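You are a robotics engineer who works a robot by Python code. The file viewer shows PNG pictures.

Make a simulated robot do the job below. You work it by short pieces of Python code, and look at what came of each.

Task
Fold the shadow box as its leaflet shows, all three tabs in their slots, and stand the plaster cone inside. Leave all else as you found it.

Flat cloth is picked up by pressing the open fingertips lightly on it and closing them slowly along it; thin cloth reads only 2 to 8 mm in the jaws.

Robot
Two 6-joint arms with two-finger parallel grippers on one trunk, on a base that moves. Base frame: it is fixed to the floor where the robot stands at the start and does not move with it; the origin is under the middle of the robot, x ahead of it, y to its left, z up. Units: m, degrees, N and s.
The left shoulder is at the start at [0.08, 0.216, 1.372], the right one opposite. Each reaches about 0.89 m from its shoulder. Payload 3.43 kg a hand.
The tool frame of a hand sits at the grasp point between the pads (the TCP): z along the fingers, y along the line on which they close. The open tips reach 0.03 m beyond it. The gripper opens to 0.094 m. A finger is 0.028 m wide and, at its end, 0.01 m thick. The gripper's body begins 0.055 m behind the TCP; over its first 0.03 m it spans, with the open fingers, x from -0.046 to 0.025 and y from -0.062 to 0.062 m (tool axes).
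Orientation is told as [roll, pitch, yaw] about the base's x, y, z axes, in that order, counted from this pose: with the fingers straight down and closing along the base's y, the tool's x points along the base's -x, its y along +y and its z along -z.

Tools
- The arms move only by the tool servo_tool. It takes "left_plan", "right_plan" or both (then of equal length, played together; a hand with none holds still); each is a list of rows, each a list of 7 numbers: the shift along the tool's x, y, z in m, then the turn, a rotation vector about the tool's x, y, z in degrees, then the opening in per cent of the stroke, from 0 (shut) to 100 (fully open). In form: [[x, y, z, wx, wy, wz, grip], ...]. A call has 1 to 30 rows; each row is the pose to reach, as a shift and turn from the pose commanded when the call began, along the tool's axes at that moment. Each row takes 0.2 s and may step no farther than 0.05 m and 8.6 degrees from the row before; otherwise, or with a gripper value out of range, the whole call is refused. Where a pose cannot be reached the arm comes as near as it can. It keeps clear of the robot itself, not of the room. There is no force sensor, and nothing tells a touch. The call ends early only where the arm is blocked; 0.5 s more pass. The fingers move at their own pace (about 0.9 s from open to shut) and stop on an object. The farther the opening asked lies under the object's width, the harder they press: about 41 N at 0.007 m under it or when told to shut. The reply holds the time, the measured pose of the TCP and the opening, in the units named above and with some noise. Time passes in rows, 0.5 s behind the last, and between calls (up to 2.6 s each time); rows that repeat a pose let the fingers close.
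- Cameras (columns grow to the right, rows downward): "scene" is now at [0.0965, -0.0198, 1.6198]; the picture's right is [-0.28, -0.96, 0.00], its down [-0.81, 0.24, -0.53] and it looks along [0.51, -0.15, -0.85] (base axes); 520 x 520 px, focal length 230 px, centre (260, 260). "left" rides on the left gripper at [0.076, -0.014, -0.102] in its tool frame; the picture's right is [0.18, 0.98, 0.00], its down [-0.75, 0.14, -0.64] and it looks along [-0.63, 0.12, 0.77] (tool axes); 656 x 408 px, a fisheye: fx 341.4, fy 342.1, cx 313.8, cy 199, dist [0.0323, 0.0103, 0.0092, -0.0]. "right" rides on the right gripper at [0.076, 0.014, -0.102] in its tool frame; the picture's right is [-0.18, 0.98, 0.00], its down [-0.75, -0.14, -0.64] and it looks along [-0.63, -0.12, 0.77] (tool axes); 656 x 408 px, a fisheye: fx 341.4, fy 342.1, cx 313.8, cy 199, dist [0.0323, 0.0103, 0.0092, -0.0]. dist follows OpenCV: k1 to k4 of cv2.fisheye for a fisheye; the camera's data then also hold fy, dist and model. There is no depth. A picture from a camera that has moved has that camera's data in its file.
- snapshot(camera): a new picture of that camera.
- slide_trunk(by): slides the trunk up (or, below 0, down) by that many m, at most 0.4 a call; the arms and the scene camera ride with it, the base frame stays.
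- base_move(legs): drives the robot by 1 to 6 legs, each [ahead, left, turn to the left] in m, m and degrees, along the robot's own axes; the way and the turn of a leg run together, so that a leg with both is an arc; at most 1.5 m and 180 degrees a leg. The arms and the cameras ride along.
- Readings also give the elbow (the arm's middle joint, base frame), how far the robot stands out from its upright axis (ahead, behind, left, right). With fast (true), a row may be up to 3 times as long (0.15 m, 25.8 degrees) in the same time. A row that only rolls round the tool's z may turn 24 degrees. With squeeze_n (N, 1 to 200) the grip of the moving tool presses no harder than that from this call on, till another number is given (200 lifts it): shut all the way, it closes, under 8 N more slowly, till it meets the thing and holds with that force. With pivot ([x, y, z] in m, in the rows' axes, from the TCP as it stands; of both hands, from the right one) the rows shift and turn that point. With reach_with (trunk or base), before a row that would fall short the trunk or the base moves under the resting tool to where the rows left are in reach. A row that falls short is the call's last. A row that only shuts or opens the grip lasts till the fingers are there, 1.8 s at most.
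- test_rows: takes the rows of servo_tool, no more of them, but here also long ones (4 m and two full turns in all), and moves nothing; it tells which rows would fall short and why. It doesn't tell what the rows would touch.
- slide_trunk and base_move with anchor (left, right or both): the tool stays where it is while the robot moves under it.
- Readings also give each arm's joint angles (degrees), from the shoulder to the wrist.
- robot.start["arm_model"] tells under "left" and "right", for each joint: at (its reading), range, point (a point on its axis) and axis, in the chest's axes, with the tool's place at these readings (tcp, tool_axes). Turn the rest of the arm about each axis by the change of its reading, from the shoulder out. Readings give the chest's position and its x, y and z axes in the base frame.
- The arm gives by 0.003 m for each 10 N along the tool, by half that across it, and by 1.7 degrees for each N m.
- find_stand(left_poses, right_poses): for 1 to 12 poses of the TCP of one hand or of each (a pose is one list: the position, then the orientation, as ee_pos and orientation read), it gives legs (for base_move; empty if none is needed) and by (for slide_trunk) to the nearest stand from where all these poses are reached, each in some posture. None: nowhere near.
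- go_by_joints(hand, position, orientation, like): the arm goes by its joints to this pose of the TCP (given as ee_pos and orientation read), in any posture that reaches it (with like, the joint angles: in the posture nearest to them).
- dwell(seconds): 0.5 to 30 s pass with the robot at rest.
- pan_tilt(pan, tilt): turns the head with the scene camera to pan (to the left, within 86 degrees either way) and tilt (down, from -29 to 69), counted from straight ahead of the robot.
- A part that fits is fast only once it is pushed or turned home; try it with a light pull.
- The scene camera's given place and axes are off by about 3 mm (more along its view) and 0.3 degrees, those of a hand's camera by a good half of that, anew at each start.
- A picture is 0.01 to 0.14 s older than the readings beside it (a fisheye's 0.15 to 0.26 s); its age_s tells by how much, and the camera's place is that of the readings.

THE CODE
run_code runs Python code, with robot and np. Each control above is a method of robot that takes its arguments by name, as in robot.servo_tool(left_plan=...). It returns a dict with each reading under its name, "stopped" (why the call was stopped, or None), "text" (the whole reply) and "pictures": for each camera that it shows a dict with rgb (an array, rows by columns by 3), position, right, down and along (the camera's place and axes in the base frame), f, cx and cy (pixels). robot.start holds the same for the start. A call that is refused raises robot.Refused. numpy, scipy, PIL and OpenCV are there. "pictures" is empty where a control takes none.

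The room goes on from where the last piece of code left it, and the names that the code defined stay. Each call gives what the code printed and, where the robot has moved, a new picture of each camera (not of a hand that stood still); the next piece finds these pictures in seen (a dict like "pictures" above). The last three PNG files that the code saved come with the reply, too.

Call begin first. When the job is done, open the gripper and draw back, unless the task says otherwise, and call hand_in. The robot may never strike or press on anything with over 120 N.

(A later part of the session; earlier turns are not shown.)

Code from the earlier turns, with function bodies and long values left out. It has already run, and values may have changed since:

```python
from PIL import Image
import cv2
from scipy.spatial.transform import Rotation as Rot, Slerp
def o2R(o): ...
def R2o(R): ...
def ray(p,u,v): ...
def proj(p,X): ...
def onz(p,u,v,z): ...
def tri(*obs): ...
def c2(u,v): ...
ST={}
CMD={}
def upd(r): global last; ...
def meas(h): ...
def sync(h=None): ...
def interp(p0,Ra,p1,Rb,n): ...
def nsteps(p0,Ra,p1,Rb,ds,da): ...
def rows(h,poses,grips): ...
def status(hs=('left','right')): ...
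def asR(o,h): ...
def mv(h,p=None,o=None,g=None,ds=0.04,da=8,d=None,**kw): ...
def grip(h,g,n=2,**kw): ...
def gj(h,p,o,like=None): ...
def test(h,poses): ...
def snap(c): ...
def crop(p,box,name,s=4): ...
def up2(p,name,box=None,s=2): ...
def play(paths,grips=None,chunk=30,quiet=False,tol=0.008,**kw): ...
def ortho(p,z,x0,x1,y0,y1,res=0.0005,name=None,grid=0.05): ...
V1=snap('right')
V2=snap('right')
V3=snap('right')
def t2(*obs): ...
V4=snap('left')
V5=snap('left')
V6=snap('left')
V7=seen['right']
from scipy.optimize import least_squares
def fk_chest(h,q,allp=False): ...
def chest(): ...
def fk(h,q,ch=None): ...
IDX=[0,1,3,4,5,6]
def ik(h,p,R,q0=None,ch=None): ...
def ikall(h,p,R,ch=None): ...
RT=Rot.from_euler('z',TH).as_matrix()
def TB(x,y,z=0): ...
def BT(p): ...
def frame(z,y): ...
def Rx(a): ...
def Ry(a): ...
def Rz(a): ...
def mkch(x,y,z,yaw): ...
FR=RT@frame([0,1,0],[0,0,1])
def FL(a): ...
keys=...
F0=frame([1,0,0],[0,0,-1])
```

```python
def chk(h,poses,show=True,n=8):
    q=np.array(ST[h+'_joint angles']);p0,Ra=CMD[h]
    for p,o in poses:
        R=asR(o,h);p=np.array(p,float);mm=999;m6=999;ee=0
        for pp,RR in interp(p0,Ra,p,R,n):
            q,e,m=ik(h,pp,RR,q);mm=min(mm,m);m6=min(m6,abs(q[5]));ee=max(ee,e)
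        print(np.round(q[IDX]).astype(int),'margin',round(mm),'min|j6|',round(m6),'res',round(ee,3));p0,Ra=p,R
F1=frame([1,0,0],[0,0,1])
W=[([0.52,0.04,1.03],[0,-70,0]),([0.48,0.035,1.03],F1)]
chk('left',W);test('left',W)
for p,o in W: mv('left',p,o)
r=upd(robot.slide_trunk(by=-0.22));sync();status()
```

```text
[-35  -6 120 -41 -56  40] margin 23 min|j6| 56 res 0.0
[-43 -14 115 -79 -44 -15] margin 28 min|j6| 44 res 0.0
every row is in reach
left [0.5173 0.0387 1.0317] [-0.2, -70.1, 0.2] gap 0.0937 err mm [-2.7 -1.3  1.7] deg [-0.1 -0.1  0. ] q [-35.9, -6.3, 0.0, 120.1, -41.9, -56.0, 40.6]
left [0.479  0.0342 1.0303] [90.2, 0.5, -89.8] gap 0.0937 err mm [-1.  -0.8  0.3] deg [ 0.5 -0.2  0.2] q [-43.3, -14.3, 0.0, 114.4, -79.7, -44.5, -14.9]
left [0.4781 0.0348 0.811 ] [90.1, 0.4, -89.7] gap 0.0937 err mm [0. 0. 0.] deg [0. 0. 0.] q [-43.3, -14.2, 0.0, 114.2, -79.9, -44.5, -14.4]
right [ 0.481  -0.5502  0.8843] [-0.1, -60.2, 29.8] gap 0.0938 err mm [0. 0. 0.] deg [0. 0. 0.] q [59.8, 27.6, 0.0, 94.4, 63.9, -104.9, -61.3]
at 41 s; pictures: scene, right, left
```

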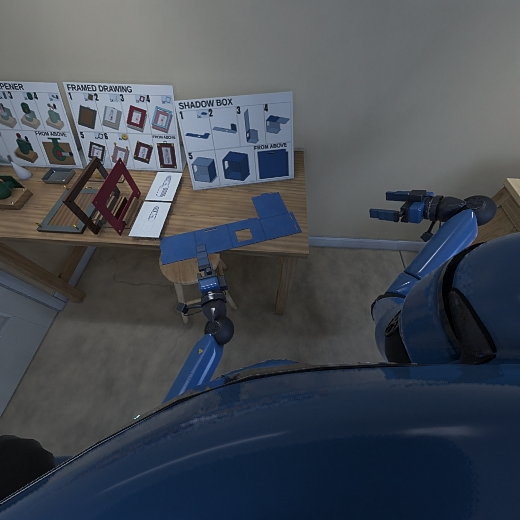

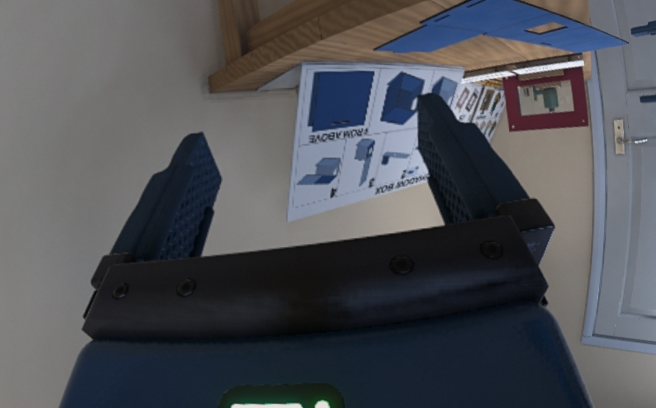

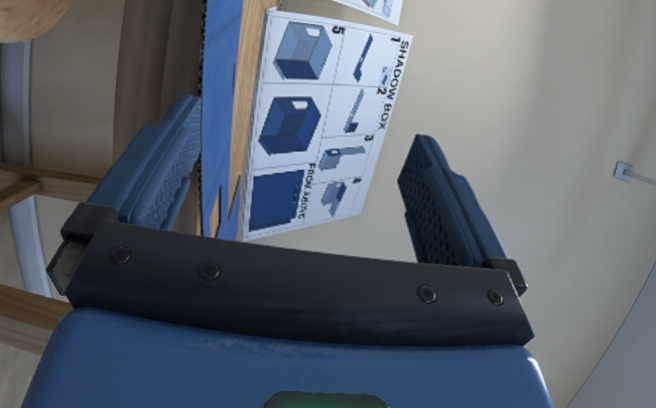

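```python
def dw(t=0.5): upd(robot.dwell(seconds=t))
def persp(p,look,up,fov=40,size=(1000,600),name=None,gain=1.0):
    # virtual pinhole view from the picture's place toward point look
    a=np.array(look,float)-p['position'];a/=np.linalg.norm(a);up=np.array(up,float)
    r=np.cross(a,up);r/=np.linalg.norm(r);d=np.cross(a,r);f=size[0]/2/np.tan(np.radians(fov/2))
    U,V=np.meshgrid(np.arange(size[0])+0.5,np.arange(size[1])+0.5)
    D=((U-size[0]/2)/f)[...,None]*r+((V-size[1]/2)/f)[...,None]*d+a
    uv=proj(p,p['position']+D.reshape(-1,3))
    im=cv2.remap(p['rgb'],uv[:,0].reshape(U.shape).astype('f4')-0.5,uv[:,1].reshape(U.shape).astype('f4')-0.5,cv2.INTER_CUBIC)
    if gain!=1: im=(255*(im/255.)**(1/gain)).clip(0,255).astype('u1')
    im=np.ascontiguousarray(im)
    if name: Image.fromarray(im).save(name)
    return dict(rgb=im,position=p['position'],right=r,down=d,along=a,f=f,cx=size[0]/2,cy=size[1]/2)
def draw(v,lines,name,col=(255,255,0),pts=()):
    im=v['rgb'].copy()
    for l in lines:
        l=np.array(l,float);P=np.vstack([np.linspace(l[i],l[i+1],12) for i in range(len(l)-1)])
        P=P[(P-v['position'])@v['along']>0.01]
        if len(P)>1: cv2.polylines(im,[(proj(v,P)*16).round().astype('i4')-8],False,col,1,cv2.LINE_AA,4)
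    for q in pts:
        u=proj(v,q)[0];cv2.drawMarker(im,(int(u[0]),int(u[1])),(255,0,0),0,12,1)
    Image.fromarray(im).save(name)
mv('left',[0.51,0.035,0.767],F1,ds=0.02);dw();status(['left'])
E1=snap('left');print(E1['position'])
v=persp(E1,[0.552,0.05,0.752],[0,0,1],50,(1400,400),gain=1.5)
draw(v,[[[0.552,y,z],[0.552,y+0.004,z]] for y in (0.0,0.03,0.06,0.09) for z in (0.745,0.75,0.755)],'a.png')
```

```text
left [0.5104 0.0341 0.766 ] [90.0, -0.2, -90.1] gap 0.0937 err mm [ 0.4 -0.9 -1. ] deg [-0.2  0.  -0.1] q [-38.8, -10.6, 0.0, 102.9, -87.2, -38.8, -3.4]
left [0.5101 0.0342 0.7661] [89.9, -0.2, -90.1] gap 0.0937 err mm [ 0.1 -0.8 -0.9] deg [-0.2  0.1 -0.1] q [-38.8, -10.7, 0.0, 103.0, -87.0, -38.8, -3.6]
[0.4079 0.1118 0.7505]
at 43 s; pictures: scene, left, a.png
```

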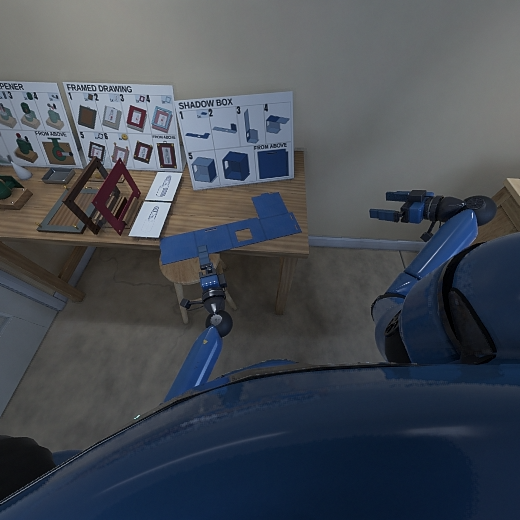

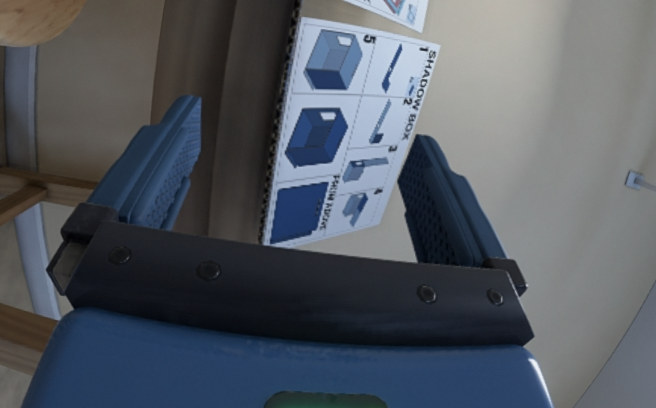

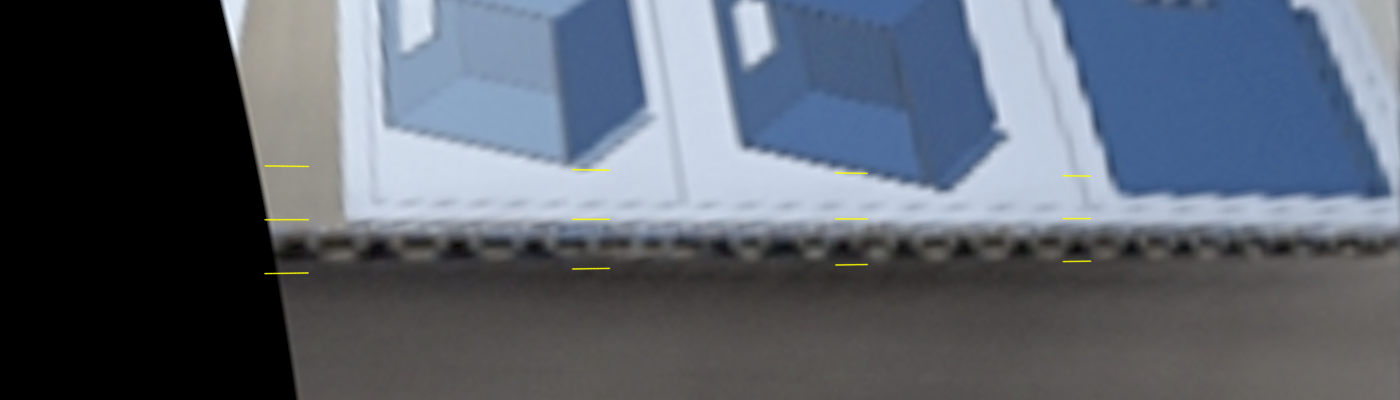

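```python
mv('left',[0.49,0.035,0.749],F1,g=0,ds=0.01);grip('left',0);grip('right',0);dw()
def toolcam(h,p):
    t,R=meas(h);return dict(p,position=R.T@(p['position']-t),right=R.T@p['right'],down=R.T@p['down'],along=R.T@p['along'])
TC={}
for h,n in(('left','a'),('right','b')):
    p=snap(h);tc=toolcam(h,p);print(h,tc['position'],tc['right'],tc['along'])
    tc['position']=np.array([0.076,-0.014 if h=='left' else 0.014,-0.102]);TC[h]=tc
    v=persp(tc,[0,0,0.0],[-1,0,0],40,(900,900),gain=1.8)
    draw(v,[[[0.014,0,-0.03],[0.014,0,0.03],[-0.014,0,0.03]],[[0.014,-0.01,0.03],[0.014,0.01,0.03]],[[0.014,-0.01,0.0],[0.014,0.01,0.0]]],n+'.png')
```

```text
left [0.49   0.0356 0.7495] [89.9, -0.2, -90.0] gap 0.0065 err mm [0.  0.6 0.5] deg [-0.2  0.1 -0. ] q [-41.2, -12.8, 0.0, 101.8, -91.0, -41.2, 1.6]
left [0.4902 0.0355 0.7491] [89.9, -0.2, -90.0] gap 0.0 err mm [0.2 0.5 0.1] deg [-0.2  0.1 -0. ] q [-41.2, -12.7, 0.0, 101.7, -91.0, -41.2, 1.6]
right [ 0.4828 -0.5495  0.883 ] [0.0, -60.3, 29.6] gap 0.0 err mm [ 1.8  0.7 -1.3] deg [ 0.1 -0.1 -0.1] q [59.7, 27.7, 0.0, 94.2, 63.9, -104.8, -61.4]
left [ 0.0771 -0.0161 -0.1003] [ 0.184   0.9829 -0.0004] [-0.6322  0.1186  0.7656]
right [ 0.0758  0.0135 -0.1053] [-0.1842  0.9829 -0.0035] [-0.6293 -0.1151  0.7686]
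at 46 s; pictures: scene, right, left, a.png, b.png
```

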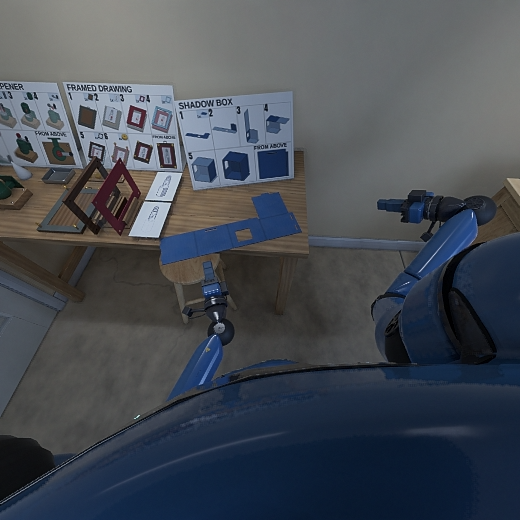

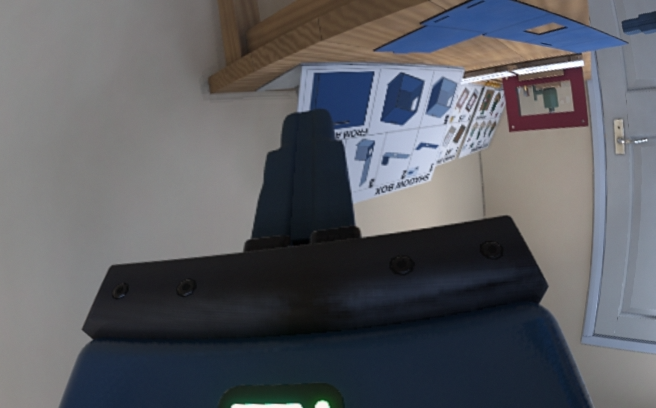

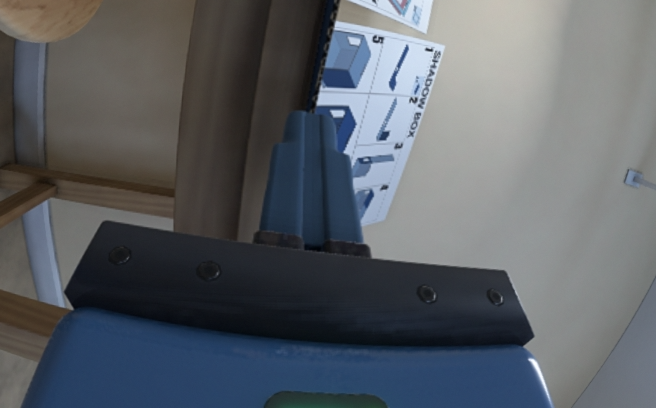

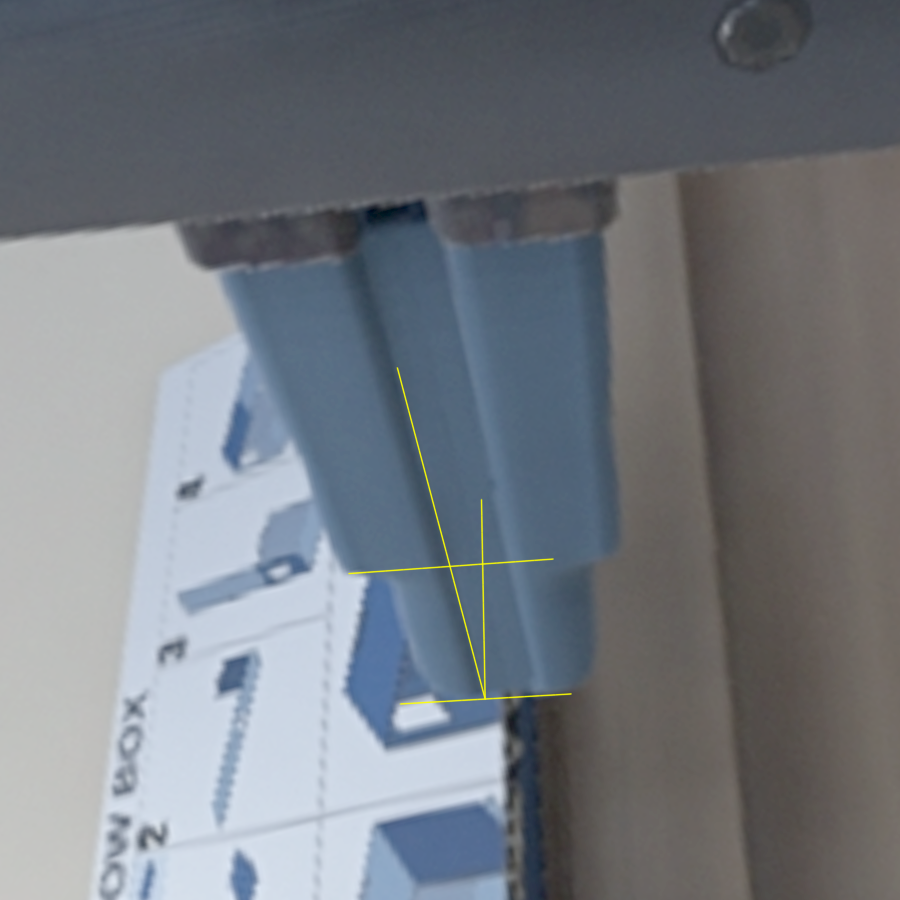

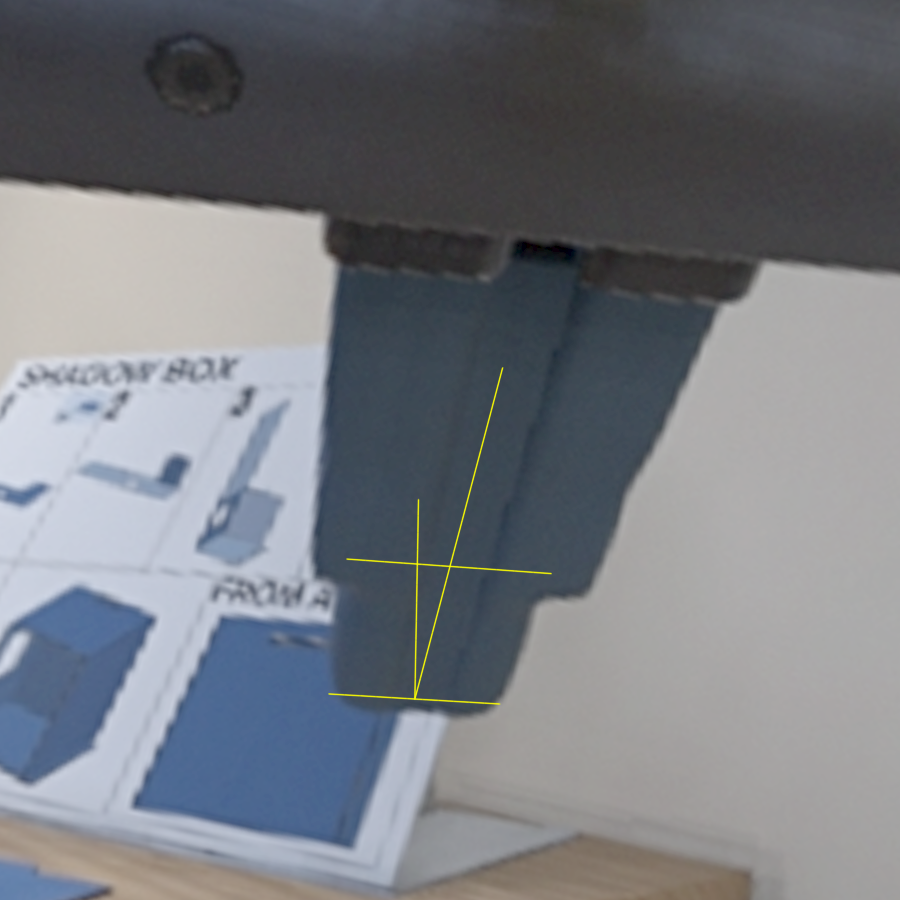

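```python
def tiles(items,name,r=16,s=10,gain=1.8):
    T=[]
    for p,u,v in items:
        u0,v0=int(u)-r,int(v)-r
        im=np.pad(p['rgb'],((r,r),(r,r),(0,0)))[v0+r:v0+3*r,u0+r:u0+3*r]
        im=(255*(im/255.)**(1/gain)).astype('u1')
        im=cv2.resize(im,None,fx=s,fy=s,interpolation=cv2.INTER_CUBIC)
        c=(int((u-u0)*s),int((v-v0)*s));cv2.drawMarker(im,c,(255,0,0),0,14,1)
        cv2.putText(im,'%.1f,%.1f'%(u,v),(4,14),0,0.5,(255,255,0),1);im[:,-2:]=255;im[-2:]=255;T.append(im)
    while len(T)%4: T.append(T[0]*0)
    Image.fromarray(np.vstack([np.hstack(T[i:i+4]) for i in range(0,len(T),4)])).save(name)
Lp=V6;Rp=V3
tiles([(Lp,200,97),(Lp,417,134.5),(Lp,397,180),(Lp,199,150),(Lp,120,256),(Lp,208,270),(Lp,426,294),(Lp,495,297),
(Rp,202,132),(Rp,418,95),(Rp,221,180),(Rp,418,150),(Rp,120,291),(Rp,186,287),(Rp,401,265),(Rp,491,250)],'a.png')
```

```text
at 46 s; pictures: a.png
```

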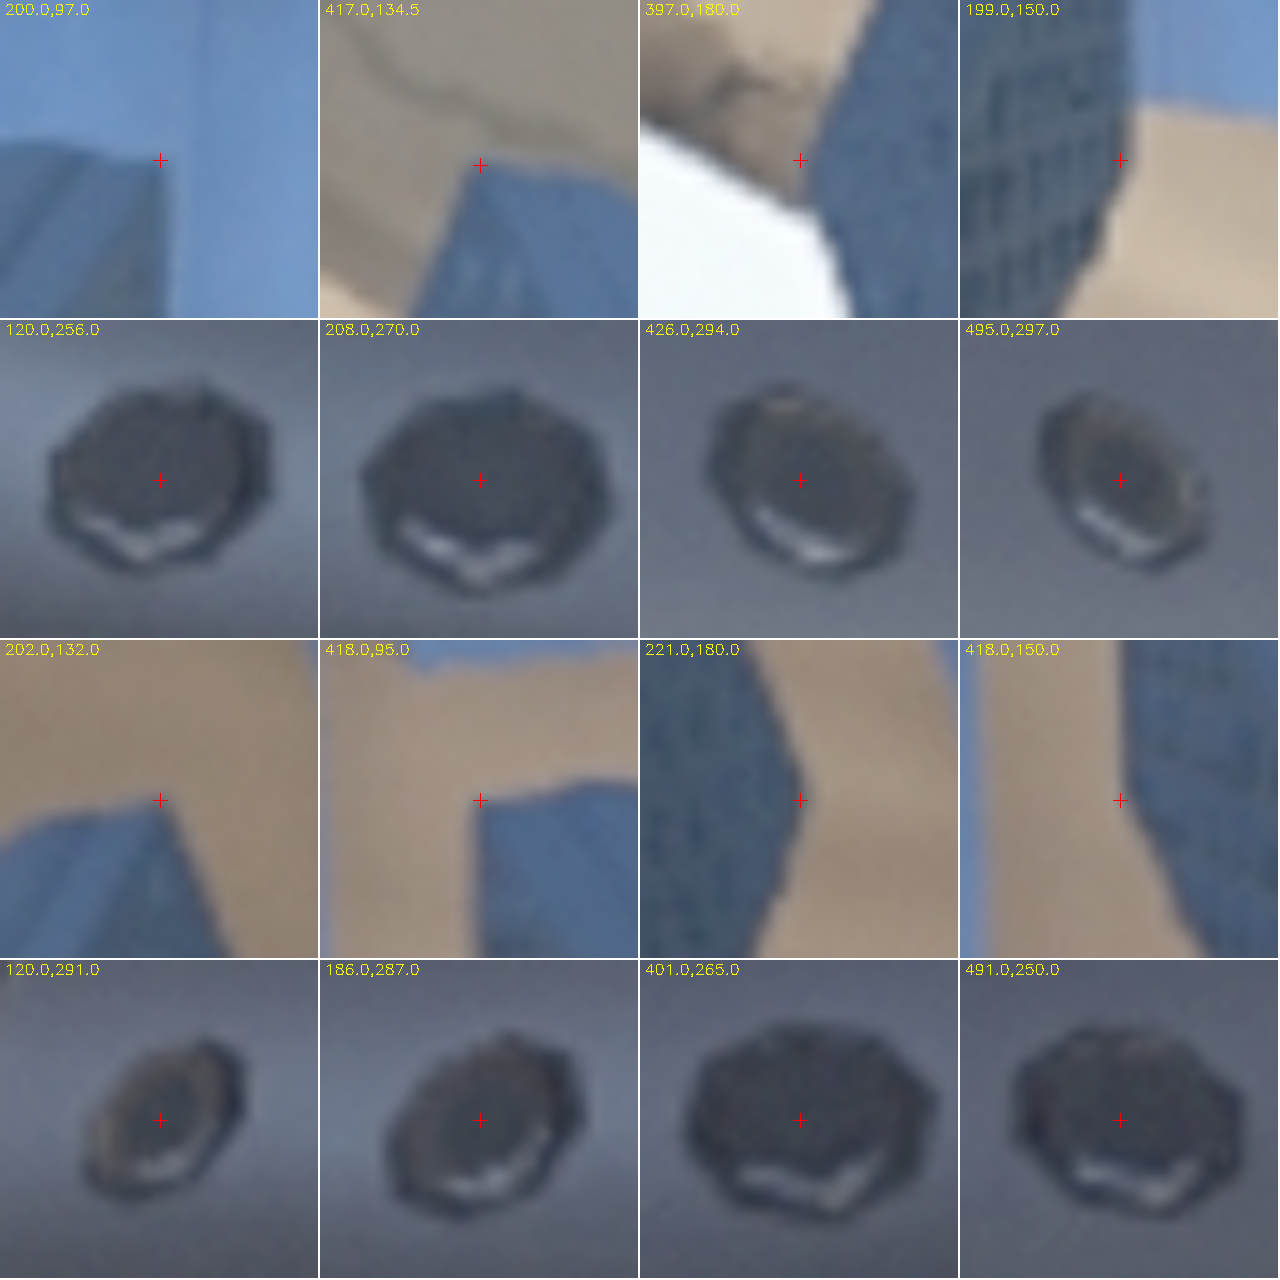

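```python
OB={'left':[(200.5,97),(416,133.8),(200.3,148),(397.3,181.5),(120,256),(495.3,297.2),(208.5,271),(427,294.2)],
    'right':[(202.3,132),(417.2,95),(221.8,179),(418,147),(120.3,291),(491.8,250.3),(186.5,287.5),(402,265.2)]}
def nomcam(h):
    s=1 if h=='left' else -1
    al=np.array([-0.631,0.1175*s,0.767]);ri=np.array([0.1835*s,0.983,0]);al/=np.linalg.norm(al);ri-=al*(ri@al);ri/=np.linalg.norm(ri)
    return np.array([0.076,-0.014*s,-0.102]),np.c_[ri,np.cross(al,ri),al]
def mkcam(p,t,R): return dict(p,position=t,right=R[:,0],down=R[:,1],along=R[:,2])
def res(x):
    f=x[12:];g=0.0469+f[0]
    pts=np.array([[f[1],-g,f[2]],[f[1],g,f[2]],[-f[1],-g,f[2]],[-f[1],g,f[2]],[f[3],-f[4],f[5]],[f[3],f[4],f[5]],[f[3],-f[6],f[5]],[f[3],f[6],f[5]]])
    r=[]
    for i,h in enumerate(('left','right')):
        t,R=nomcam(h);d=x[6*i:6*i+6]
        c=mkcam(V6,t+d[:3],Rot.from_rotvec(d[3:]).as_matrix()@R)
        w=np.array([.5,.5,1.2,1.2,.4,.4,.4,.4])[:,None]
        r+=list(((proj(c,pts)-np.array(OB[h]))/w).ravel())+list(d[:3]/0.0017)+list(d[3:]/0.003)
    return np.r_[r,f[0]/0.0003,(f[1]-0.013)/0.002,(f[2]-0.03)/0.001,(f[3]-0.025)/0.003]
s=least_squares(res,np.r_[np.zeros(12),0,0.013,0.03,0.025,0.04,-0.05,0.02],x_scale=0.001)
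print(s.x*1000);print(np.round(s.fun,1))
MC={}
for i,h in enumerate(('left','right')):
    t,R=nomcam(h);d=s.x[6*i:6*i+6];MC[h]=(t+d[:3],Rot.from_rotvec(d[3:]).as_matrix()@R,d)
```

```text
[ -1.347    2.376    1.3678  -5.2341  -0.2597  -4.6598  -2.2859  -0.0332   0.2209  -2.4553  -1.059   -1.7633   0.3348  13.1676  29.4503  24.3095
  38.3849 -63.8485  21.0732]
[ 0.6  0.8  1.1 -0.6  0.   1.6  0.3 -1.2 -0.2 -0.5 -0.2 -0.1 -0.   0.4 -0.2  0.  -0.8  1.4  0.8 -1.7 -0.1 -1.6  1.1 -0.7  0.2  0.5  0.1 -0.8  0.3
  0.7  0.   0.3 -0.2 -0.5 -0.3  0.8 -0.2 -0.3 -1.3 -0.   0.1 -0.8 -0.4 -0.6  1.1  0.1 -0.5 -0.2]
at 46 s; pictures: none, as the robot has not moved
```

```python
def fixcam(p,h,tool=None):
    t,R=nomcam(h);Rc=np.c_[p['right'],p['down'],p['along']];Rt=Rot.from_matrix(Rc@R.T).as_matrix();tt=p['position']-Rt@t
    raw=tt.copy()
    if tool is not None: tt,Rt=tool(tt,Rt)
    return dict(mkcam(p,tt+Rt@MC[h][0],Rt@MC[h][1]),tool=(tt,Rt),raw=raw)
def look(h,verbose=False):
    p=snap(h)
    if h=='scene': return p
    e,Re=meas(h)
    def av(tt,Rt): return (tt+e)/2,Rot.from_matrix(np.array([Rt,Re])).mean().as_matrix()
    q=fixcam(p,h,av)
    if verbose: print(h,'vs cmd mm: cam',np.round((q['raw']-CMD[h][0])*1e3,1),'ee',np.round((e-CMD[h][0])*1e3,1),'fk',np.round((fk(h,ST[h+'_joint angles'])[0]-CMD[h][0])*1e3,1))
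    return q
W1,W2,W3,W7=[fixcam(v,'right') for v in(V1,V2,V3,V7)];W4,W5,W6=[fixcam(v,'left') for v in(V4,V5,V6)]
print('win',t2((W1,986,100),(W2,1064,330),(W3,1107,12),(W4,214,203),(W5,86,283),(W6,46,145)))
print('floor BR',t2((W1,487,232),(W2,497,467),(W3,381,206)))
print('end F',t2((W4,790,144),(W5,781,209),(W6,841,29)))
mv('left',[0.495,0.035,0.7515],F1,g=40,ds=0.01);grip('left',40);dw();look('left',True)
mv('left',[0.52,0.035,0.7515],F1,ds=0.01);dw();look('left',True)
mv('left',[0.538,0.035,0.7515],F1,ds=0.005);dw();E=look('left',True)
v=persp(E,[0.552,0.06,0.752],[0,0,1],50,(1400,600),gain=1.6)
draw(v,[[[0.552,y,z],[0.552,y+0.004,z]] for y in (0.03,0.06,0.09) for z in (0.745,0.75,0.755)],'a.png')
```

```text
win (array([ 0.6213, -0.0827,  0.7501]), [0.0022, 0.0004, 0.0004, 0.0017, 0.0016, 0.0018])
floor BR (array([ 0.651 , -0.3152,  0.7498]), [0.0017, 0.0009, 0.0012])
end F (array([0.5531, 0.1778, 0.75  ]), [0.0015, 0.0015, 0.0008])
left [0.4956 0.0344 0.7515] [89.9, -0.2, -90.0] gap 0.0378 err mm [ 0.6 -0.6  0. ] deg [-0.2  0.1 -0. ] q [-40.6, -12.1, 0.0, 101.7, -90.4, -40.6, 0.9]
left [0.4956 0.0344 0.7515] [89.9, -0.2, -90.0] gap 0.0378 err mm [ 0.6 -0.6  0. ] deg [-0.2  0.1 -0. ] q [-40.6, -12.1, 0.0, 101.7, -90.5, -40.6, 0.9]
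left vs cmd mm: cam [ 1.1  1.7 -3.8] ee [ 0.6 -0.5 -0.1] fk [0.5 0.1 0.1]
left [0.5199 0.0343 0.7516] [90.0, -0.2, -90.0] gap 0.0378 err mm [-0.1 -0.7  0.1] deg [-0.2  0.   0. ] q [-37.6, -9.1, 0.0, 99.0, -90.0, -37.6, 0.3]
left vs cmd mm: cam [ 1.   0.6 -2.5] ee [-0.5 -0.7  0. ] fk [-0.5 -0.8 -0.3]
left [0.5399 0.0341 0.7518] [90.0, -0.2, -90.0] gap 0.0378 err mm [ 1.9 -0.9  0.3] deg [-0.2  0.   0. ] q [-35.6, -6.7, 0.0, 96.7, -90.0, -35.6, 0.3]
left vs cmd mm: cam [-0.  -0.  -1.6] ee [ 1.8 -1.1  0.2] fk [ 0.5 -0.9  0.1]
at 51 s; pictures: scene, left, a.png
```

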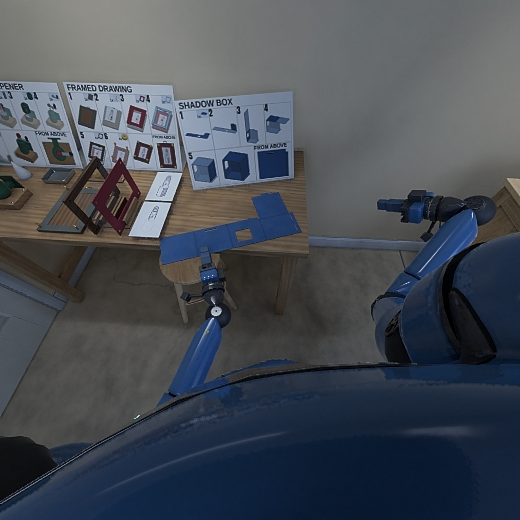

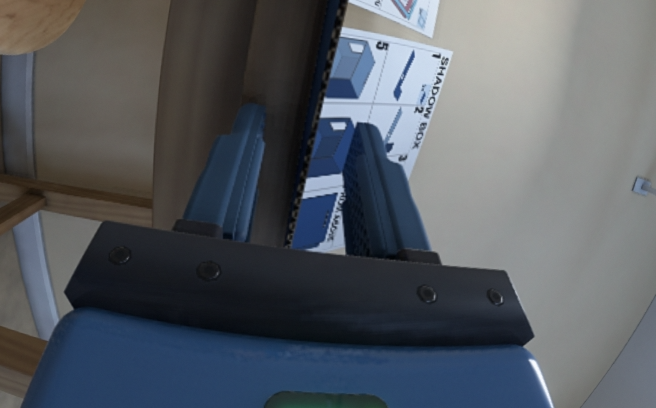

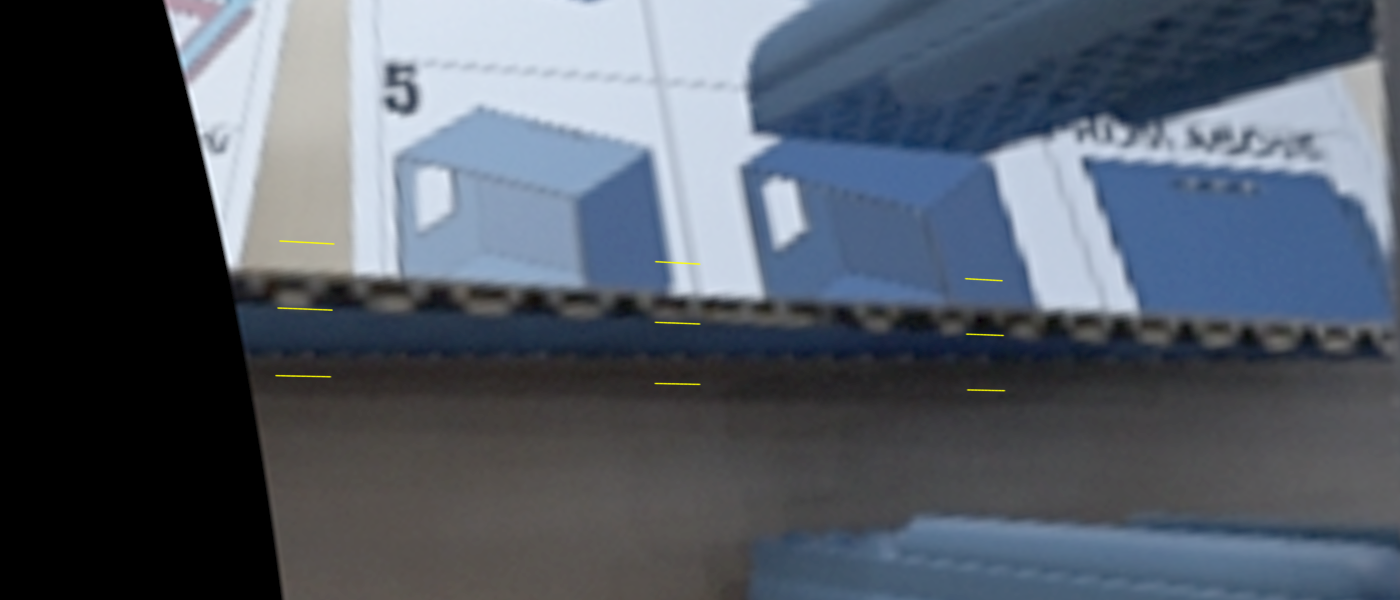

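```python
def look(h,verbose=False):
    p=snap(h)
    if h=='scene': return p
    e,Re=meas(h);f,Rf=fk(h,ST[h+'_joint angles'])
    def av(tt,Rt): return 0.15*tt+0.45*e+0.4*f,Rot.from_matrix(np.array([Rt,Re,Rf])).mean().as_matrix()
    q=fixcam(p,h,av)
    if verbose: print(h,'vs cmd mm: cam',np.round((q['raw']-CMD[h][0])*1e3,1),'ee',np.round((e-CMD[h][0])*1e3,1),'fk',np.round((f-CMD[h][0])*1e3,1))
    return q
mv('left',[0.538,0.035,0.752],F1,g=15,quiet=True);grip('left',0)
O0=np.array([0.5515,-0.182,0.752]);Y0=-0.25
hp,hR=CMD['left'];rel=Rz(-Y0)@(hp-O0);relR=Rz(-Y0)@hR
Ot=TB(-0.024,0.094,0.002);Yt=-19.5
pt=Ot+Rz(Yt)@rel;Rt_=Rz(Yt)@relR
print(pt,BT(pt),BT(hp))
p1=hp+RT@np.array([-0.008,-0.03,0.0005])
chk('left',[(p1,hR),(pt,Rt_)]);test('left',[(p1,hR),(pt,Rt_)])
mv('left',p1,hR,ds=0.005)
```

```text
left [0.5396 0.0339 0.7522] [90.0, -0.2, -90.0] gap 0.0018 err mm [ 1.6 -1.1  0.2] deg [-0.2  0.   0. ] q [-35.6, -6.8, 0.0, 96.8, -90.0, -35.6, 0.1]
[0.5256 0.0029 0.752 ] [-0.0384  0.3109  0.002 ] [-0.0374  0.3453  0.002 ]
[-41  -7  97 -90 -41   0] margin 50 min|j6| 36 res 0.0
[-30 -10 100 -91 -11   1] margin 47 min|j6| 11 res 0.0
every row is in reach
left [0.5203 0.0098 0.751 ] [90.0, -0.2, -89.8] gap 0.0018 err mm [-0.1  0.4 -1.5] deg [-0.2 -0.   0.2] q [-41.3, -6.4, 0.0, 96.4, -90.0, -41.4, 0.2]
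at 55 s; pictures: scene, left
```

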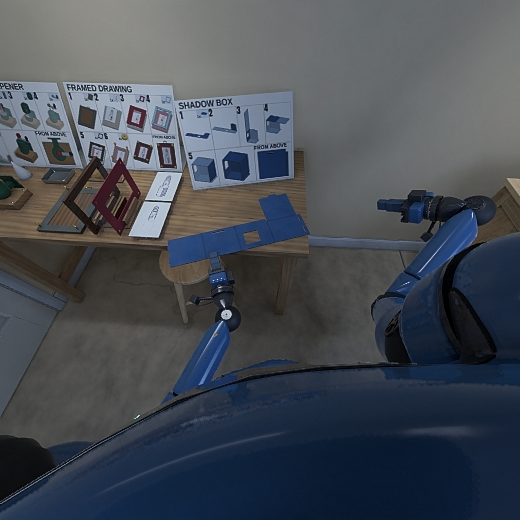

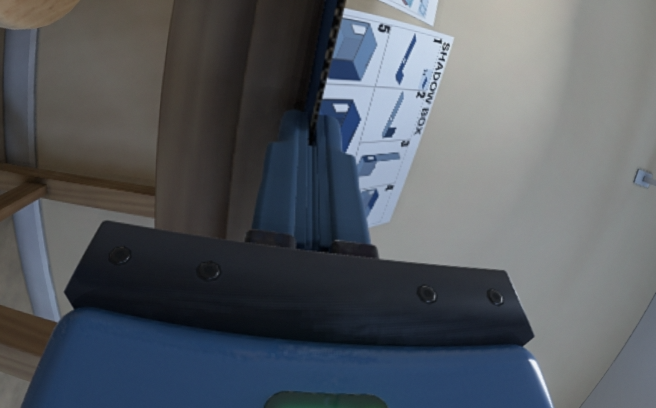

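```python
mv('left',pt+[0,0,0.0005],Rt_,ds=0.005,da=1.5);dw()
S=look('scene');ortho(S,0.753,0.35,0.85,-0.5,0.3,0.0008,'a.png');
```

```text
left [0.5252 0.0029 0.7508] [90.1, -0.1, -109.3] gap 0.0018 err mm [-0.4 -0.  -1.7] deg [-0.1 -0.1 -0. ] q [-30.1, -10.0, 0.0, 99.8, -91.3, -10.8, 1.4]
at 58 s; pictures: scene, left, a.png
```

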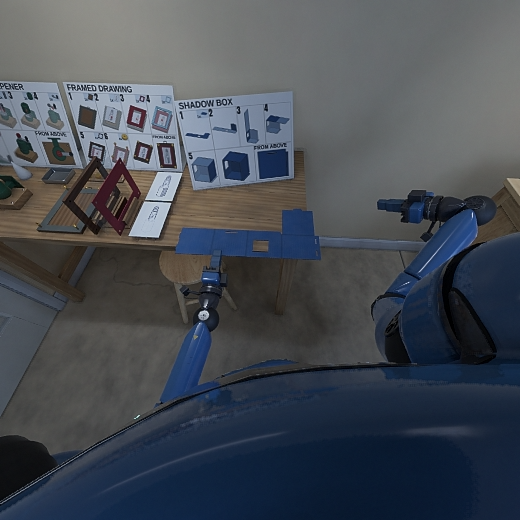

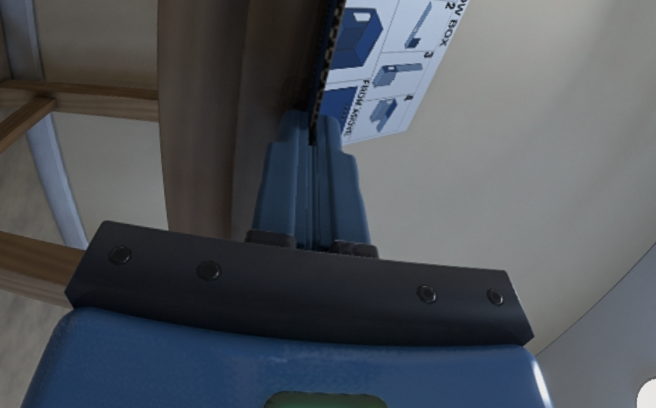

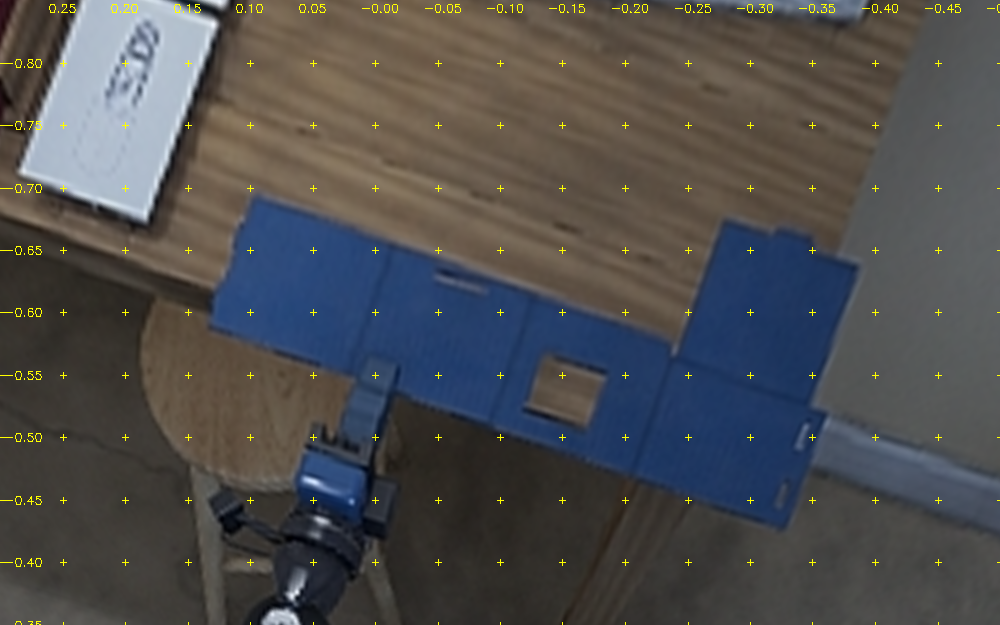

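```python
grip('left',35)
mv('left',d=RT@np.array([-0.04,0,0]),ds=0.01)
r=upd(robot.base_move(legs=[[-0.06,-0.10,0]]));print(r['text']);dw();sync()
```

```text
left [0.5247 0.0029 0.7507] [90.1, -0.1, -109.3] gap 0.0327 err mm [-0.9 -0.  -1.8] deg [-0.1 -0.1 -0. ] q [-30.1, -10.0, 0.0, 99.8, -91.3, -10.8, 1.4]
left [0.4887 0.0154 0.7518] [90.1, -0.1, -109.3] gap 0.0327 err mm [ 0.9 -0.9 -0.7] deg [-0.1 -0.1 -0. ] q [-31.7, -16.0, 0.0, 105.0, -94.9, -12.4, 5.1]
clock: 62.4
left_ee_pos: [0.4285, -0.0865, 0.7531]
left_orientation: [90.1, 0.0, -109.3]
left_finger_gap: 0.0327
left_joint angles: [-31.7, -16.0, 0.0, 105.0, -94.9, -12.4, 5.1]
left_elbow: [-0.0373, 0.1491, 0.794]
right_ee_pos: [0.4208, -0.6523, 0.8842]
right_orientation: [0.0, -60.4, 29.5]
right_finger_gap: 0.0
right_joint angles: [59.7, 27.6, 0.0, 94.3, 63.9, -104.9, -61.4]
right_elbow: [0.1224, -0.4923, 0.8485]
trunk travel left (down, up): [-0.484, 0.356]
robot x, y, heading: [-0.0642, -0.0999, 0.1]
stands out: [0.521, 0.391, 0.368, 0.705]
chest position: [-0.0588, -0.1029, 1.1523]
chest axes: [[1.0, -0.0003, 0.0004], [0.0003, 1.0, 0.0011], [-0.0004, -0.0011, 1.0]]
head pan, tilt: [-16.4, 58.1]
at 63 s; pictures: scene, right, left
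```

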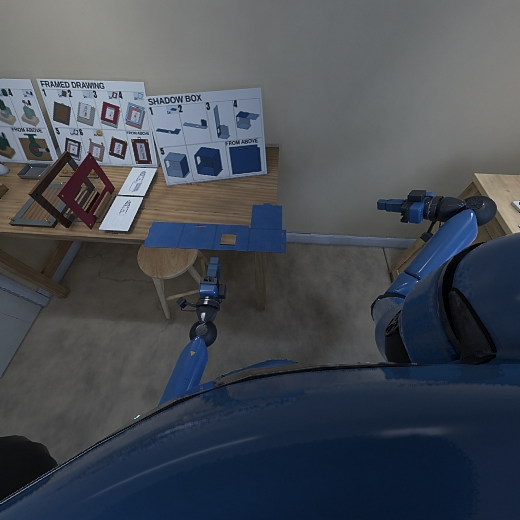

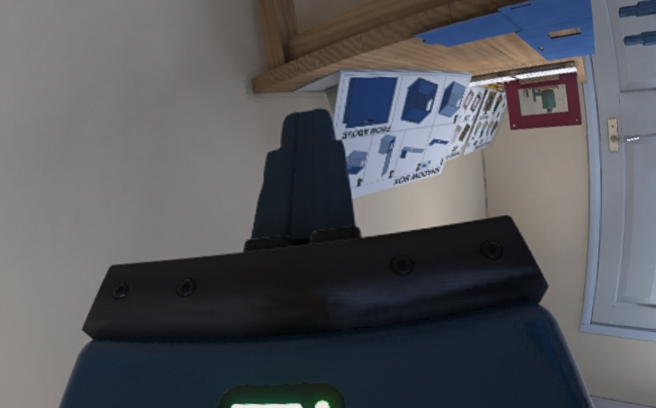

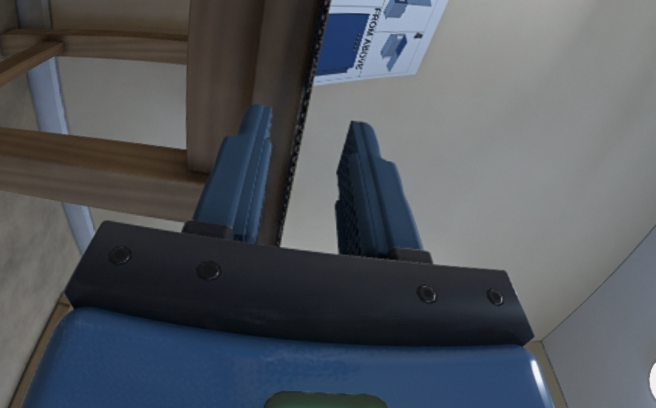

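```python
def Tcam(p):
    return dict(p,position=BT(p['position']),right=RT.T@p['right'],down=RT.T@p['down'],along=RT.T@p['along'])
def lookT(h,verbose=False): return Tcam(look(h,verbose))
def mvT(h,p=None,R=None,d=None,**kw):
    return mv(h,None if p is None else TB(*p),None if R is None else RT@R,d=None if d is None else RT@np.array(d,float),**kw)
def chkT(h,W):
    W=[(TB(*p),RT@R) for p,R in W];chk(h,W);test(h,W)
def cmdT(h): return BT(CMD[h][0]),RT.T@CMD[h][1]
def estT(h):
    e,Re=meas(h);f,Rf=fk(h,ST[h+'_joint angles']);return BT((e+f)/2),RT.T@Rot.from_matrix(np.array([Re,Rf])).mean().as_matrix()
def framezx(z,x):
    z=np.array(z,float);z/=np.linalg.norm(z);x=np.array(x,float);x-=z*(x@z);x/=np.linalg.norm(x);return np.c_[x,np.cross(z,x),z]
Rv=framezx([0.4,0,-1],[-1,0,0])
W=[([0.10,-0.12,0.15],framezx([0.8,0.3,-1],[-1,0,0])),([0.10,0.0,0.13],Rv)]
chkT('right',W)
```

```text
[  21   20  122   14 -104   13] margin 11 min|j6| 98 res 0.0
[  -1   31  107   -8 -117   15] margin -2 min|j6| 106 res 0.0
right hand would fall short: row 2 (row 2: joint 5 at its end (1 is at the shoulder); short by 0.016 m and 3.0 degrees; the last pose is in reach with the trunk moved by 0.05 m; with reach_with the robot looks for a place from which the rows are in reach)
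at 63 s; pictures: scene
```

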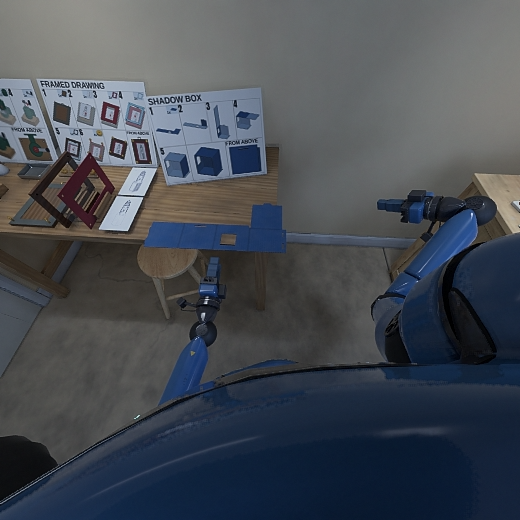

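```python
def Tr(R=np.eye(3),t=(0,0,0)):
    M=np.eye(4);M[:3,:3]=R;M[:3,3]=t;return M
def ap(M,P): return np.array(P,float)@M[:3,:3].T+M[:3,3]
def boxframes(b):
    F=Tr(Rz(b['yaw'])@Rx(b.get('roll',0))@Ry(b.get('pitch',0)),[b['x'],b['y'],b['z']])
    K=F@Tr(Ry(-b['k']),[0.1,0,0]);Wl=F@Tr(Rx(b['w']));Ro=Wl@Tr(Rx(b['r']),[0,0.12,0]);En=Ro@Tr(Rx(b['e']),[0,0.12,0])
    return dict(F=F,K=K,W=Wl,R=Ro,E=En)
def rect(x0,x1,y0,y1): return [(x0,y0),(x1,y0),(x1,y1),(x0,y1),(x0,y0)]
SH=dict(F=[rect(0,0.1,-0.1325,0),rect(0.0135,0.0365,-0.1222,-0.1178),rect(0.0635,0.0865,-0.1222,-0.1178)],
 K=[[(0,-0.003),(0.117,-0.003),(0.117,-0.044),(0.126,-0.048),(0.126,-0.072),(0.117,-0.076),(0.117,-0.117),(0,-0.117)]],
 W=[[(0,0),(0.1,0),(0.112,0.005),(0.112,0.12),(0,0.12),(0,0)],rect(0.02,0.07,0.045,0.097)],
 R=[rect(0,0.112,0,0.12),rect(0.0978,0.1022,0.038,0.082)],
 E=[[(0,0),(0.112,0),(0.112,0.1165),(0.085,0.1165),(0.085,0.12),(0.065,0.12),(0.065,0.1165),(0.035,0.1165),(0.035,0.12),(0.015,0.12),(0.015,0.1165),(0,0.1165),(0,0)]])
def boxlines(b,dz=0.0,keys='FKWRE'):
    M=boxframes(b);return [ap(M[k],[(x,y,dz) for x,y in l]) for k in keys for l in SH[k]]
B=dict(x=-0.024,y=0.094,z=0.002,yaw=0,k=0,w=0,r=0,e=0)
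Rv=framezx([0.7,0,-1],[-1,0,0])
mvT('right',[0.10,-0.12,0.15],framezx([0.8,0.3,-1],[-1,0,0]),g=100);mvT('right',[0.05,0.03,0.11],Rv);dw()
P=lookT('right',True)
v=persp(P,[0.07,0.04,0],[1,0,0],75,(1400,1000));draw(v,boxlines(B,0.0015)+[[[0.3,0,0],[0,0,0],[0,0.4,0]]],'a.png')
```

```text
right [ 0.5099 -0.4489  0.9002] [20.3, -35.5, -31.6] gap 0.0939 err mm [-2.3  0.6  0.2] deg [-0.2  0.3  0.1] q [20.6, 20.5, 0.0, 122.3, 14.2, -104.0, 12.7]
right [ 0.5127 -0.2913  0.8614] [-0.2, -34.9, -19.0] gap 0.0939 err mm [-2.4  0.1  1.4] deg [-0.1  0.1  0.4] q [-9.5, 17.9, 0.0, 119.9, -16.7, -105.7, 19.5]
right vs cmd mm: cam [-3.7 -0.2  2.7] ee [-2.2  0.6  1.1] fk [-3.   0.8  1.2]
at 67 s; pictures: scene, right, a.png
```

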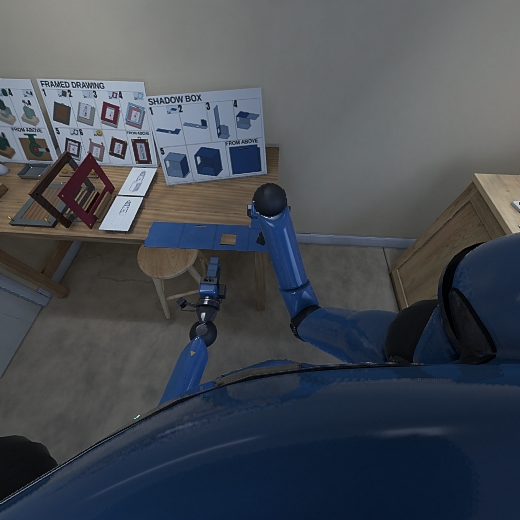

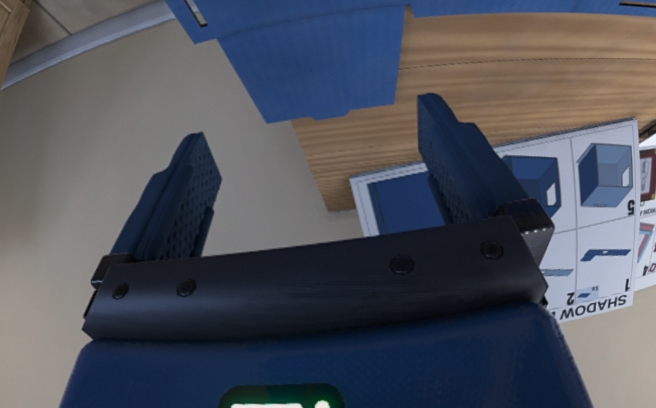

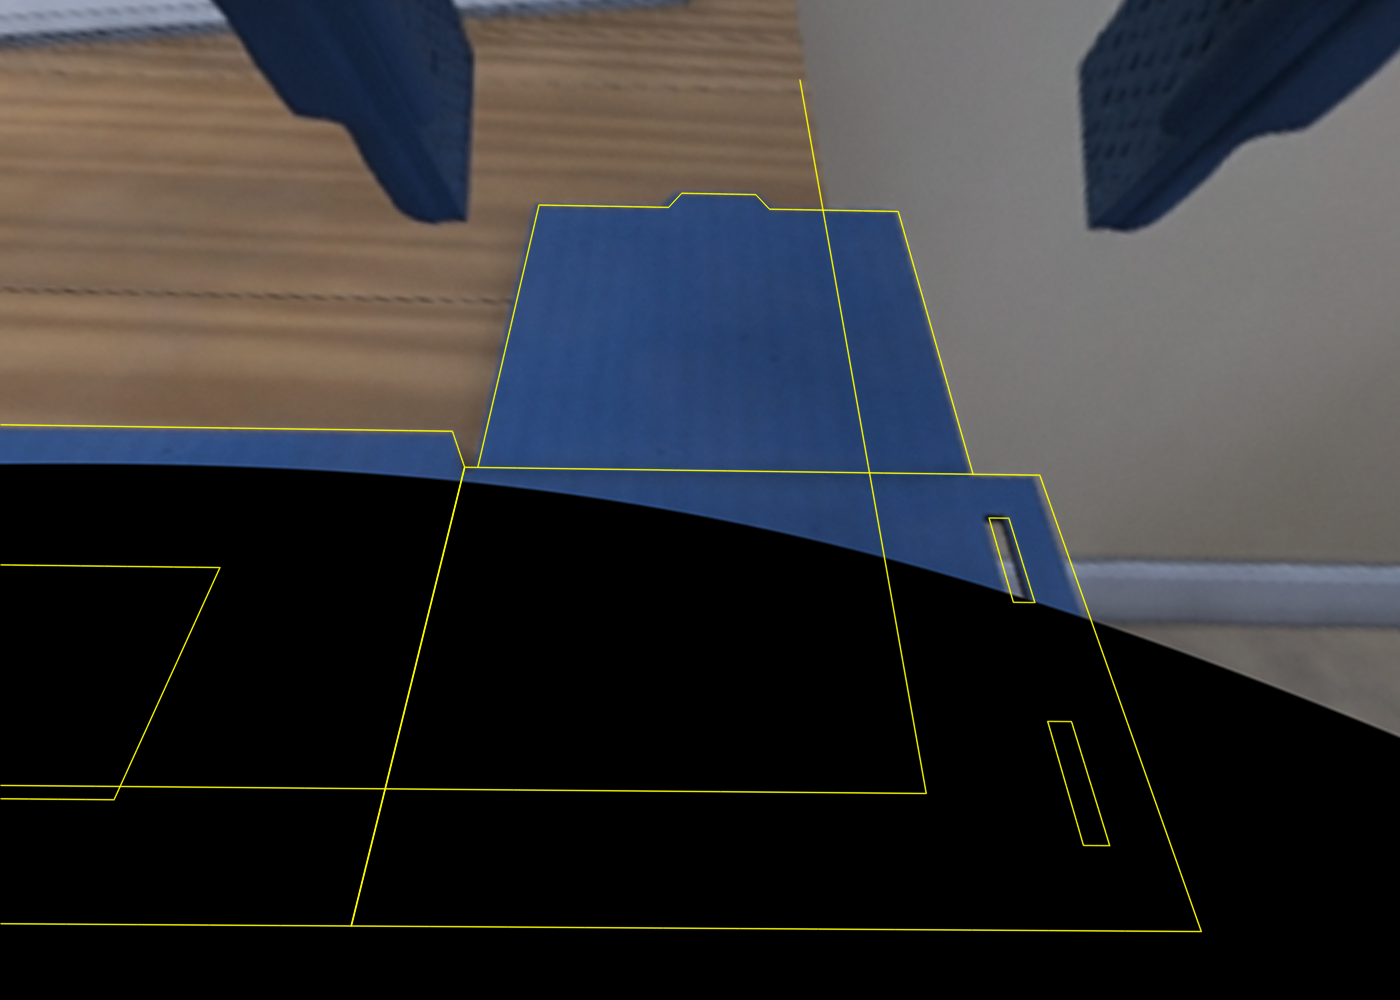

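```python
FRT=frame([0,1,0],[0,0,1])
W=[([0.08,-0.12,0.12],framezx([0.8,0.5,-0.7],[-1,0,-0.5])),([0.126,-0.10,0.04],FRT),([0.126,-0.08,0.002],FRT)]
chkT('right',W)
```

```text
[ 27   9 124  31 -88   2] margin 12 min|j6| 88 res 0.0
[  35   38   41   87 -105  -12] margin 10 min|j6| 90 res 0.0
[  33   43   24   85 -102  -24] margin 10 min|j6| 102 res 0.0
every row is in reach
at 67 s; pictures: scene
```

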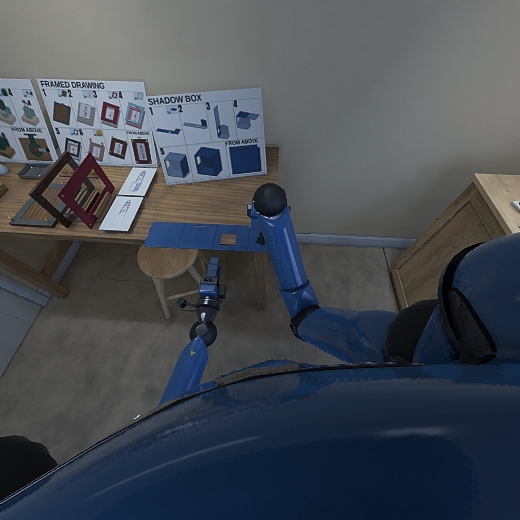

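```python
mvT('right',*W[0],g=35)
r=upd(robot.slide_trunk(by=-0.05));dw();sync()
chkT('right',W[1:])
mvT('right',*W[1]);mvT('right',*W[2],ds=0.02);dw()
P=lookT('right',True)
v=persp(P,[0.11,0.0,0],[0,0,1],60,(1400,700),gain=1.4);draw(v,boxlines(B,0.0015,'FK'),'a.png')
```

```text
right [ 0.4918 -0.4413  0.8705] [34.0, -43.7, -31.5] gap 0.0333 err mm [-1.6  1.5  0.5] deg [-0.   0.2  0.3] q [27.8, 9.3, 0.0, 124.1, 31.6, -88.3, 2.1]
[  35   34   56   90 -105    0] margin 10 min|j6| 91 res 0.0
[  33   35   48   88 -103   -7] margin 10 min|j6| 103 res 0.0
every row is in reach
right [ 0.5448 -0.4396  0.7908] [90.0, -0.1, -19.4] gap 0.0333 err mm [ 1.4 -0.3  0.8] deg [-0.  -0.1  0.1] q [34.8, 34.7, 0.0, 55.6, 90.2, -105.3, 0.3]
right [ 0.5499 -0.4199  0.7525] [90.0, -0.1, -19.5] gap 0.0333 err mm [-0.2  0.6  0.5] deg [-0.  -0.1  0. ] q [32.7, 34.8, 0.0, 48.6, 88.4, -103.2, -7.0]
right vs cmd mm: cam [ 0.1 -1.   0.8] ee [-0.2  0.9  0.2] fk [-0.1  1.2 -0.5]
at 74 s; pictures: scene, right, left, a.png
```

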